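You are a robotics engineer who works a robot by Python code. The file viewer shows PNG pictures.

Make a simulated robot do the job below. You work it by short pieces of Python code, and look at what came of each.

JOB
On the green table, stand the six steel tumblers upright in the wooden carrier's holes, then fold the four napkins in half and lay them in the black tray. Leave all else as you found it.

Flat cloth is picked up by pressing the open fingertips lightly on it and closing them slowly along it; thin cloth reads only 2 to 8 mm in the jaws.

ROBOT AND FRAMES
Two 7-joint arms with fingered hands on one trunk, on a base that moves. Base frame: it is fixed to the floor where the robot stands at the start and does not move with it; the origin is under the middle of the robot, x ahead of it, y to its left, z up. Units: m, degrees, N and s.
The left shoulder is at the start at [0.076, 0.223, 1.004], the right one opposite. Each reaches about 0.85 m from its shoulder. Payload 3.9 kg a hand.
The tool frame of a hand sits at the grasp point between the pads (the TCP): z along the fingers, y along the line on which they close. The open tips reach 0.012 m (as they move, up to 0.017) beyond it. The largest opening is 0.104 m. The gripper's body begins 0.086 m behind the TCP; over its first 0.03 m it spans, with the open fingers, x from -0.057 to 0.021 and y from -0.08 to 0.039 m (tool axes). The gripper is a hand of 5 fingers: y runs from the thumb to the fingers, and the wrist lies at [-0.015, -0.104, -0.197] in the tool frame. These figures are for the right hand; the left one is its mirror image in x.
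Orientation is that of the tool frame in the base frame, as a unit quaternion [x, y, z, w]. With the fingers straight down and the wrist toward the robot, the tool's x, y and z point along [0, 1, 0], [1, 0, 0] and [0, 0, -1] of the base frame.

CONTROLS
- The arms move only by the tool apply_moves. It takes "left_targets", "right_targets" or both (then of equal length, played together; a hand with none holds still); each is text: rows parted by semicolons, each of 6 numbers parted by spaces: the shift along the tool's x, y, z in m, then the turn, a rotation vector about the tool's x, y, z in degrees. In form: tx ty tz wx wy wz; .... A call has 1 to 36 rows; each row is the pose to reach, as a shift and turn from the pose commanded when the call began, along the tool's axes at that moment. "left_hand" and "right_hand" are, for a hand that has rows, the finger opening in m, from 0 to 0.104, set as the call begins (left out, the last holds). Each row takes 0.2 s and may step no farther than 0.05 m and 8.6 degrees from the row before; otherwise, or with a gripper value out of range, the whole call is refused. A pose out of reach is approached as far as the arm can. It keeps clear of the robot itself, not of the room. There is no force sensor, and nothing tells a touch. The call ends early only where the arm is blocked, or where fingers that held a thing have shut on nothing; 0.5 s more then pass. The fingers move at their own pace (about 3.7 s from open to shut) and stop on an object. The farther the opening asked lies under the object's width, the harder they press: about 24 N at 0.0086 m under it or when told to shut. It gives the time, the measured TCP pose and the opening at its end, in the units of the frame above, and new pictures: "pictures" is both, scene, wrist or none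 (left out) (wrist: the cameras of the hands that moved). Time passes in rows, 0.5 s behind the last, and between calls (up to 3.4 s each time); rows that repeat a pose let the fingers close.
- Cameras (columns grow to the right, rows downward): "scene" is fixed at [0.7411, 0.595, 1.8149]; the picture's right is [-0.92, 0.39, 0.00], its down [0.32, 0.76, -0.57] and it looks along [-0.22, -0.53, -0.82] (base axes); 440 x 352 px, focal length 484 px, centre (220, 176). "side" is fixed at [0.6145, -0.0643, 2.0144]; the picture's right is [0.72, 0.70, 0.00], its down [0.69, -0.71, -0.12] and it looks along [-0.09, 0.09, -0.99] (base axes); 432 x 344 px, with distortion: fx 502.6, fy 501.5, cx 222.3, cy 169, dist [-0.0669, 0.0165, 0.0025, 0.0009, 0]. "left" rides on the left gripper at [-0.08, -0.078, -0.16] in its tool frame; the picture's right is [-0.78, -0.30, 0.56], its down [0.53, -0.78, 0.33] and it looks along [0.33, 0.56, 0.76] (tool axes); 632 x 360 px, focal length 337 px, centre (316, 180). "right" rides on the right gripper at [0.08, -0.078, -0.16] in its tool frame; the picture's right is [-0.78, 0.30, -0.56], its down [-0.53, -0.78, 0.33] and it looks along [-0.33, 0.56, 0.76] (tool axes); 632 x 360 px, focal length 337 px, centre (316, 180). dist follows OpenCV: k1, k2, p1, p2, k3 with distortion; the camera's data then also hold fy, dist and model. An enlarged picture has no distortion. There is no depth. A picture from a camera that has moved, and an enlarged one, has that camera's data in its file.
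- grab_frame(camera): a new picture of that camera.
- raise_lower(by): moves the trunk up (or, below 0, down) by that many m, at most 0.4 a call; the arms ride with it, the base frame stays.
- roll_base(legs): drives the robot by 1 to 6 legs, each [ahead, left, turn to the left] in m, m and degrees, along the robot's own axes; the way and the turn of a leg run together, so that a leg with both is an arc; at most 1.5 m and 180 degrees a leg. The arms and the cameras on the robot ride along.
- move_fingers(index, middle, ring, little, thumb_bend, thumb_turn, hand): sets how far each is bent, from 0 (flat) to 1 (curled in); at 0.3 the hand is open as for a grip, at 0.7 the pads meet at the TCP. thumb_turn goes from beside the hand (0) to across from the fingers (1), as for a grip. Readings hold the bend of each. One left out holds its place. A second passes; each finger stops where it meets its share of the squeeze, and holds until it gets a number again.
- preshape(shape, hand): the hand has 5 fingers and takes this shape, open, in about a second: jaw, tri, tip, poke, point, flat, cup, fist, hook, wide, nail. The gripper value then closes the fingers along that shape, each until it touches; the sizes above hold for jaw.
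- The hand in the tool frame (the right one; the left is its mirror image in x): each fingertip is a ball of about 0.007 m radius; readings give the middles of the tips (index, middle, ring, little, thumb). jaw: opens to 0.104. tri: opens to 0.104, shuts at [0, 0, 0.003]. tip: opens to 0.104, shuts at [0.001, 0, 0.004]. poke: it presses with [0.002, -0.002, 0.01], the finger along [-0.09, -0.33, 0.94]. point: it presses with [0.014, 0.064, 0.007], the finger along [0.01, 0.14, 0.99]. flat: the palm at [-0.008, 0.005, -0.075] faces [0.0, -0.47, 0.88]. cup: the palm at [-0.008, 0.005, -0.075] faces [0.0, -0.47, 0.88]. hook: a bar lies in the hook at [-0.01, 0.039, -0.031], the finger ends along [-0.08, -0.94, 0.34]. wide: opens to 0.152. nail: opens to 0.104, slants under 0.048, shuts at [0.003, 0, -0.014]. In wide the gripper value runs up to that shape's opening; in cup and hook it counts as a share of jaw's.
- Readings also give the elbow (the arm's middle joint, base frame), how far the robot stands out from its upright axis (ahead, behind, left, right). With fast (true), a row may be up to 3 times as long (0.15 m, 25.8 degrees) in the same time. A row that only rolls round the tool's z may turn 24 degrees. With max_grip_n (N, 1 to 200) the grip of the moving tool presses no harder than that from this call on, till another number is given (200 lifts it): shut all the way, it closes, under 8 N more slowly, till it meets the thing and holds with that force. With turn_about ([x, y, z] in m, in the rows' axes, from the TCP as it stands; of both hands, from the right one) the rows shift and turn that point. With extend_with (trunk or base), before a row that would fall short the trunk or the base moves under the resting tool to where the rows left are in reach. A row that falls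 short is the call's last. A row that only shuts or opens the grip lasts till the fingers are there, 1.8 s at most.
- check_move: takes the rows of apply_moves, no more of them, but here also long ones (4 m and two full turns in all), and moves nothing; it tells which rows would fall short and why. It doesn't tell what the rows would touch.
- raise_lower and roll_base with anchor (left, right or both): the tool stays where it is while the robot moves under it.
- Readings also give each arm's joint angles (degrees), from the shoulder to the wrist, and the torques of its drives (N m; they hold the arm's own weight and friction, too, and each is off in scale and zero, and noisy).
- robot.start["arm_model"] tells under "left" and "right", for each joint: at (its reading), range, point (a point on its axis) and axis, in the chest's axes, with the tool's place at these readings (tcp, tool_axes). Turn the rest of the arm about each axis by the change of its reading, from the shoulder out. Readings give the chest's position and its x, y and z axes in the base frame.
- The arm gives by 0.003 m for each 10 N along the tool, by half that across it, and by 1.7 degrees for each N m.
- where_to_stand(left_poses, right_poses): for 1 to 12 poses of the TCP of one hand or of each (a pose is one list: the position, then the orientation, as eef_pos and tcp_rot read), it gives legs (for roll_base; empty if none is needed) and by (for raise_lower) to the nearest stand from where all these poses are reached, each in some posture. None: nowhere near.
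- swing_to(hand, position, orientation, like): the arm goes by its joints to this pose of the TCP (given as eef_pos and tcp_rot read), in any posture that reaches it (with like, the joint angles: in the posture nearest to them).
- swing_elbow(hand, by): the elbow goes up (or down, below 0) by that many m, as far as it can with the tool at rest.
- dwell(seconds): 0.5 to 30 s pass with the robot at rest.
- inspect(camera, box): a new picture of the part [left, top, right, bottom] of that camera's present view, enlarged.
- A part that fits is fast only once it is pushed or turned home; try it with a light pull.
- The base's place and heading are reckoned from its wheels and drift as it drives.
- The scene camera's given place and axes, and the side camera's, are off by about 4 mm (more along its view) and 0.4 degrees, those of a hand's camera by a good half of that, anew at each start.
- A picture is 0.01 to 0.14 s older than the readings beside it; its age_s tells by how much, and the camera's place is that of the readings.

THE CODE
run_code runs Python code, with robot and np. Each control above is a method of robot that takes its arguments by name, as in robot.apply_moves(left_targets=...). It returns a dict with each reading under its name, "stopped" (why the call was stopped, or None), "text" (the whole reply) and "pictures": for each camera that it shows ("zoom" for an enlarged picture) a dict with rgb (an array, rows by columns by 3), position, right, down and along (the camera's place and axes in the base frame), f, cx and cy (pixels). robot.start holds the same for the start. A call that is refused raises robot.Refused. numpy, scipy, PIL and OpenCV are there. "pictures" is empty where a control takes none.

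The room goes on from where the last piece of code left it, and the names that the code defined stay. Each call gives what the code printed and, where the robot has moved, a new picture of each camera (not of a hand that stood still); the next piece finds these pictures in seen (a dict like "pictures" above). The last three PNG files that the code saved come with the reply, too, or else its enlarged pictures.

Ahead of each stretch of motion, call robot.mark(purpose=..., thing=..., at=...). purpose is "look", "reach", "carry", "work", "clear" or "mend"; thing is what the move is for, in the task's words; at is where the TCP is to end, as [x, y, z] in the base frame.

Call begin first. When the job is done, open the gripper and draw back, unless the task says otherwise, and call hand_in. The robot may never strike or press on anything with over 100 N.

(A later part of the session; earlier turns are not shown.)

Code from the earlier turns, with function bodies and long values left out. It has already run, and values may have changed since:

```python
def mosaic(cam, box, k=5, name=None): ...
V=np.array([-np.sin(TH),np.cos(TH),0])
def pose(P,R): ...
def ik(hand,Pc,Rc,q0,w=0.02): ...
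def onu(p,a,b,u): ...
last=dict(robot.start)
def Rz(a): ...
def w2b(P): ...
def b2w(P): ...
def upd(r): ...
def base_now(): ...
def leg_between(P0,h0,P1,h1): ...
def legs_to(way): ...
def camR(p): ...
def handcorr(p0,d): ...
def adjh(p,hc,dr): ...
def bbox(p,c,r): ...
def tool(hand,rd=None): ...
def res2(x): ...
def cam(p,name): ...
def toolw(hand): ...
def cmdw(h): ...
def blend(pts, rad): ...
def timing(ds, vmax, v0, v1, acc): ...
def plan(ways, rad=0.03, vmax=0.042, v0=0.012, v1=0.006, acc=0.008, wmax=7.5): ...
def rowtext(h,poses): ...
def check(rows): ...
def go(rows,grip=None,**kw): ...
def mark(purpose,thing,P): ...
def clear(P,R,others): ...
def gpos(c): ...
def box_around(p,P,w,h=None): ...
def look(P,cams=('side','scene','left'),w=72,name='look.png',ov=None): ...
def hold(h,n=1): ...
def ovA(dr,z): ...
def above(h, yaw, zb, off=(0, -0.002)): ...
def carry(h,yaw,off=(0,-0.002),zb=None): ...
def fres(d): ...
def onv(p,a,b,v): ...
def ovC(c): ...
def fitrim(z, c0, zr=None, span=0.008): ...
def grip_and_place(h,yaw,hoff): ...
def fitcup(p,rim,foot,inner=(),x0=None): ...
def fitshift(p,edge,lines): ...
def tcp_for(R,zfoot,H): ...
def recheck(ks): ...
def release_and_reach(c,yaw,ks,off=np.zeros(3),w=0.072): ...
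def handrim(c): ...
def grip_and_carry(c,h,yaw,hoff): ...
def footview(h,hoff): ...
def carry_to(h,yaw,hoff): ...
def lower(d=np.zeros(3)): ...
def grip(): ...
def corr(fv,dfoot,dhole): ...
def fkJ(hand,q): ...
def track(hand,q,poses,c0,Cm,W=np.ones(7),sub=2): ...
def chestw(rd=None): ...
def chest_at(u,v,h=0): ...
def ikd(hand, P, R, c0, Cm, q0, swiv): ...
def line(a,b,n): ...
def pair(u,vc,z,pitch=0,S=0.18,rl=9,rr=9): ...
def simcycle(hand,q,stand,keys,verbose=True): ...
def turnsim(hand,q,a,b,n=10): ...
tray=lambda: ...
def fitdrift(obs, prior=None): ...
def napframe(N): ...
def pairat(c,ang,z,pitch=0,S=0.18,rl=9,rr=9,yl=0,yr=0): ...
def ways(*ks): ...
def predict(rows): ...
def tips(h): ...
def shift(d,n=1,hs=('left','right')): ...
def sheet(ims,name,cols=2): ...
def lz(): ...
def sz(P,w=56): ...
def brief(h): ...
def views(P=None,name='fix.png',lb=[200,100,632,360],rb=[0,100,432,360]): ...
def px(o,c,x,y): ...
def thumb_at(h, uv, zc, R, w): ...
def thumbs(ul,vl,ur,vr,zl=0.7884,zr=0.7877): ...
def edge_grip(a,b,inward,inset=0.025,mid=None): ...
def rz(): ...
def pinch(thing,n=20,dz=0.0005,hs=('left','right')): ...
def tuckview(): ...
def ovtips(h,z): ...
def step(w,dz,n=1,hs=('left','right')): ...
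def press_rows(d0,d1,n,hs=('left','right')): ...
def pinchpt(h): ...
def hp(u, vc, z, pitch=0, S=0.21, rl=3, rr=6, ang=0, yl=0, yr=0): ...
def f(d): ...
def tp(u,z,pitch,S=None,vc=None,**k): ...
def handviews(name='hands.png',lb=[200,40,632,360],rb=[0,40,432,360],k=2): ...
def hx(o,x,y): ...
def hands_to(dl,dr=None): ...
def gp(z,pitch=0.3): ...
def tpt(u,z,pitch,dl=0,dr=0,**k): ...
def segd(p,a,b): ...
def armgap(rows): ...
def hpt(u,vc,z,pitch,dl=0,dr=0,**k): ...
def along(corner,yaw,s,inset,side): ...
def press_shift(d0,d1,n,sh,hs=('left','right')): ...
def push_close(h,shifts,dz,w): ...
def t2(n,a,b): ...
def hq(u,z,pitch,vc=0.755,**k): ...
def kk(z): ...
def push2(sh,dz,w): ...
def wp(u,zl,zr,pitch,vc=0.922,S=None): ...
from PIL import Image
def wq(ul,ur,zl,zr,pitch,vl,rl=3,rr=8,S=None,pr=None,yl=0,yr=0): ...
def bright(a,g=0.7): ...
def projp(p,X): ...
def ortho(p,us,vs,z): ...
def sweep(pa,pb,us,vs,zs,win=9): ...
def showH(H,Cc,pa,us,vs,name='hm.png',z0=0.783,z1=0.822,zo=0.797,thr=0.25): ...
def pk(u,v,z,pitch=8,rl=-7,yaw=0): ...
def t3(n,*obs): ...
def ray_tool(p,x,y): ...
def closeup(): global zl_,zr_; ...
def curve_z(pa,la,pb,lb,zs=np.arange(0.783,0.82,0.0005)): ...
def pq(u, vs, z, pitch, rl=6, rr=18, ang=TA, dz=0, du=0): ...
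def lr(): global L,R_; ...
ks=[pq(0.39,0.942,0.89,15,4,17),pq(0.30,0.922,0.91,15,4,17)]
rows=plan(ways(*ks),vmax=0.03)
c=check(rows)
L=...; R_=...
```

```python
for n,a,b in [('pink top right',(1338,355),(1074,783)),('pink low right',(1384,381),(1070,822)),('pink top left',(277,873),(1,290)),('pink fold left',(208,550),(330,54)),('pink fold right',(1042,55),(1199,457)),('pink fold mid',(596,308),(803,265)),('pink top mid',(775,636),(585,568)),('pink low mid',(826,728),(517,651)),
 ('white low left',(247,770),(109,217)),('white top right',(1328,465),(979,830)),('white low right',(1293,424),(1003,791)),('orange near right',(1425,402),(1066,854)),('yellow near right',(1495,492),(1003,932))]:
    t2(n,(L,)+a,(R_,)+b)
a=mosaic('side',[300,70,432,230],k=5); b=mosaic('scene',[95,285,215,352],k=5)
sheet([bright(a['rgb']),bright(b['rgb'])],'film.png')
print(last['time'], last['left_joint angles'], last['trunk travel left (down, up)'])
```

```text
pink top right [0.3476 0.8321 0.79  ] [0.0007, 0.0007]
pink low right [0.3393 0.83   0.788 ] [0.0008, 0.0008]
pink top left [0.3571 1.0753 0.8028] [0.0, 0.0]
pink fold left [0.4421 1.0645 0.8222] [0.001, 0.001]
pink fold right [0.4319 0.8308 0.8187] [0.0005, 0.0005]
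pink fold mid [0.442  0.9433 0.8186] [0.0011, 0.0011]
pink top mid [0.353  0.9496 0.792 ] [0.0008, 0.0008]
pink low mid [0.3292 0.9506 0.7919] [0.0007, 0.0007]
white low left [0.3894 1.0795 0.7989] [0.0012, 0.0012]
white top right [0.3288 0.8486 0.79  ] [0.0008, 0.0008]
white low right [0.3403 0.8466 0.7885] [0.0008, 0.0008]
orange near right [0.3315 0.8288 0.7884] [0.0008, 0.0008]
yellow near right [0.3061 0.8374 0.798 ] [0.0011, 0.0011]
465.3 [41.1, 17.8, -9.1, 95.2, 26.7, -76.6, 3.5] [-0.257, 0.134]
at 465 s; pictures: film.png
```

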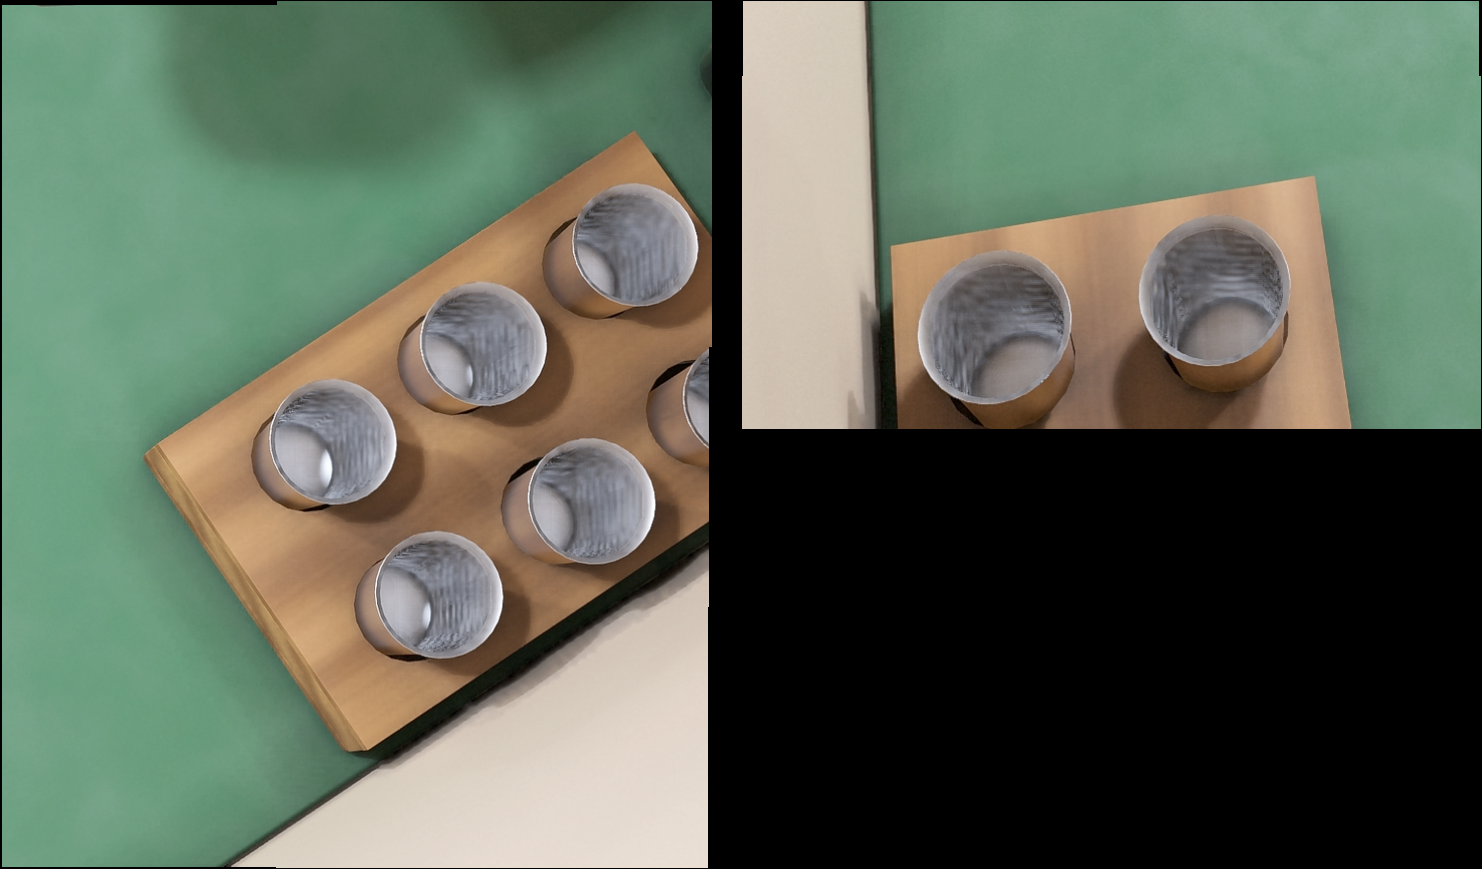

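```python
for k in [pq(0.23,0.875,0.93,20,4,17),pq(0.24,0.88,0.94,18,4,14),pq(0.24,0.87,0.945,15,2,12)]:
    rows=plan(ways(k),vmax=0.03)
    print(check(rows)); predict(rows)
```

```text
every row is in reach
left 5 rows, margin J4 27 elbow end [-0.13  1.04  0.87] elbow vmax 1.048 wrist vmax 1.028
right 5 rows, margin J5 6 elbow end [0.1  0.42 1.11] elbow vmax 0.455 wrist vmax 0.755
cameras apart 0.07
every row is in reach
left 5 rows, margin J4 30 elbow end [-0.12  1.04  0.88] elbow vmax 1.048 wrist vmax 1.029
right 5 rows, margin J5 12 elbow end [0.1  0.43 1.12] elbow vmax 0.458 wrist vmax 0.758
cameras apart 0.06
every row is in reach
left 5 rows, margin J6 26 elbow end [-0.1   1.04  0.89] elbow vmax 1.047 wrist vmax 1.026
right 5 rows, margin J5 13 elbow end [0.1  0.43 1.13] elbow vmax 0.457 wrist vmax 0.757
cameras apart 0.048
at 465 s; pictures: scene, side
```

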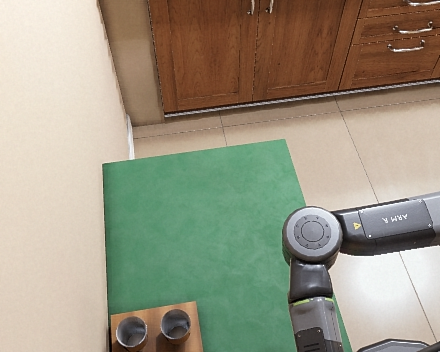

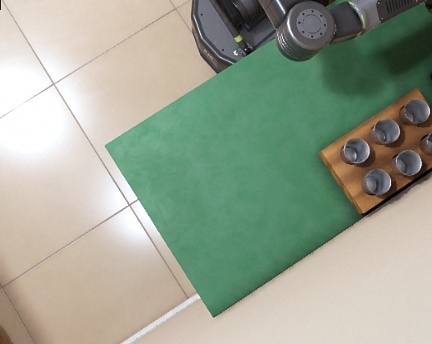

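```python
k=pq(0.235,0.88,0.94,19,4,15); k['right']=(k['right'][0]-0.01*V,k['right'][1])
rows=plan(ways(k),vmax=0.025)
c=check(rows); print(c); predict(rows)
if c.startswith('every'):
    mark('clear','napkins and black tray',rows['right'][-1][0])
    r=go(rows,grip={'left':0.104,'right':0.104})
    hv=handviews(lb=[200,0,632,360],rb=[0,0,432,360])
    print(last['robot x, y, heading'])
```

```text
every row is in reach
left 5 rows, margin J4 29 elbow end [-0.12  1.04  0.88] elbow vmax 1.048 wrist vmax 1.029
right 5 rows, margin J5 10 elbow end [0.1  0.42 1.12] elbow vmax 0.456 wrist vmax 0.755
cameras apart 0.071
left 5 rows; at [0.2414 0.9586 0.9447] off [-1.7  0.   0.5] deg 0.25 w 0.0983 q [33.5, 16.9, -8.7, 115.8, 22.8, -84.6, 10.4] elbow [-0.123  1.039  0.876]
right 5 rows; at [0.2334 0.7745 0.9438] off [-1.  -2.1  0. ] deg 0.44 w 0.0987 q [89.9, 23.2, -95.9, 114.8, -154.9, 86.2, -69.4] elbow [0.102 0.416 1.116]
["left joints allow a turn about the tool's z of: [210.0, -90.0]", "right joints allow a turn about the tool's z of: [310.0, -120.0]"]
[0.138, 0.6301, -4.5]
at 467 s; pictures: scene, right, left, side, hands.png
```

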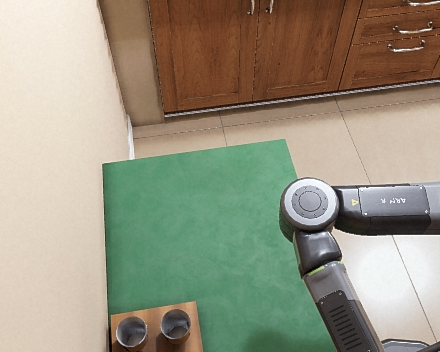

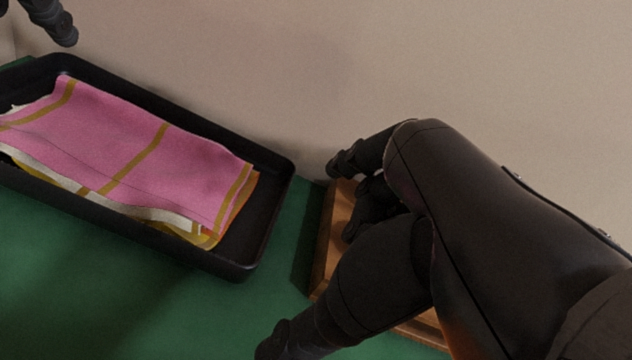

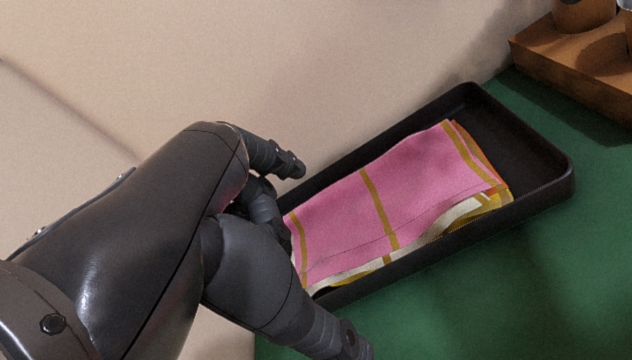

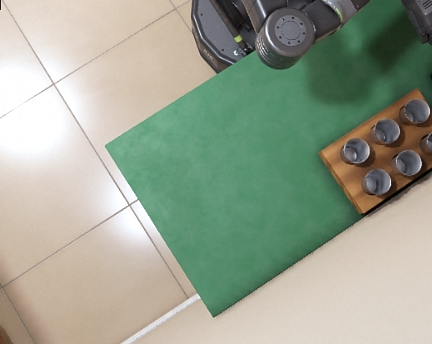

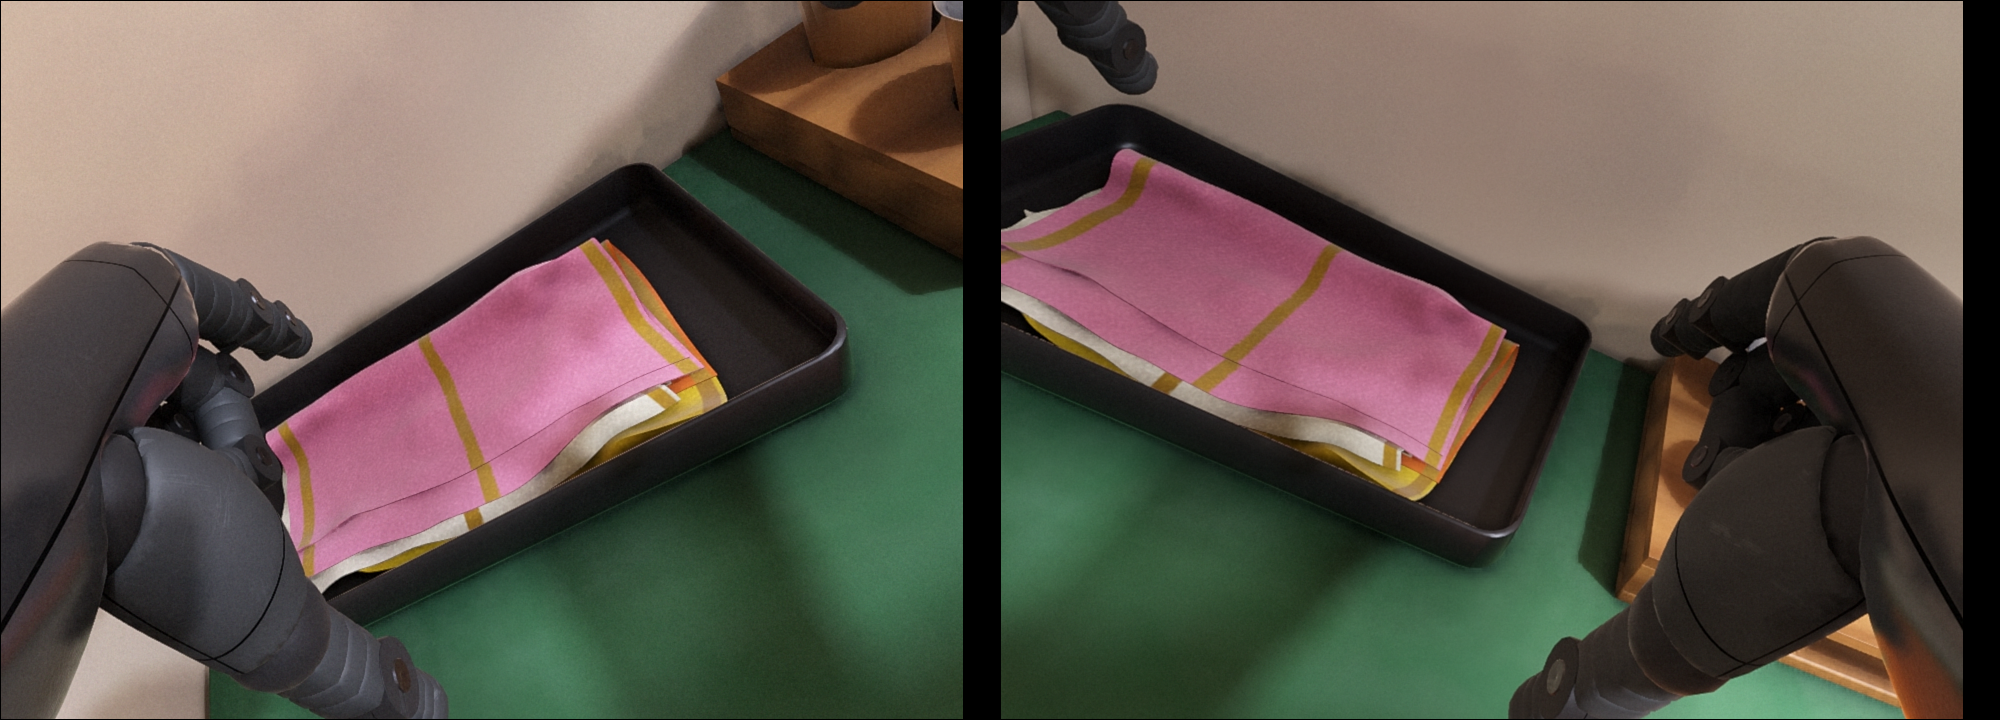

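Request:
hand_in()

```text
Handed in.
```

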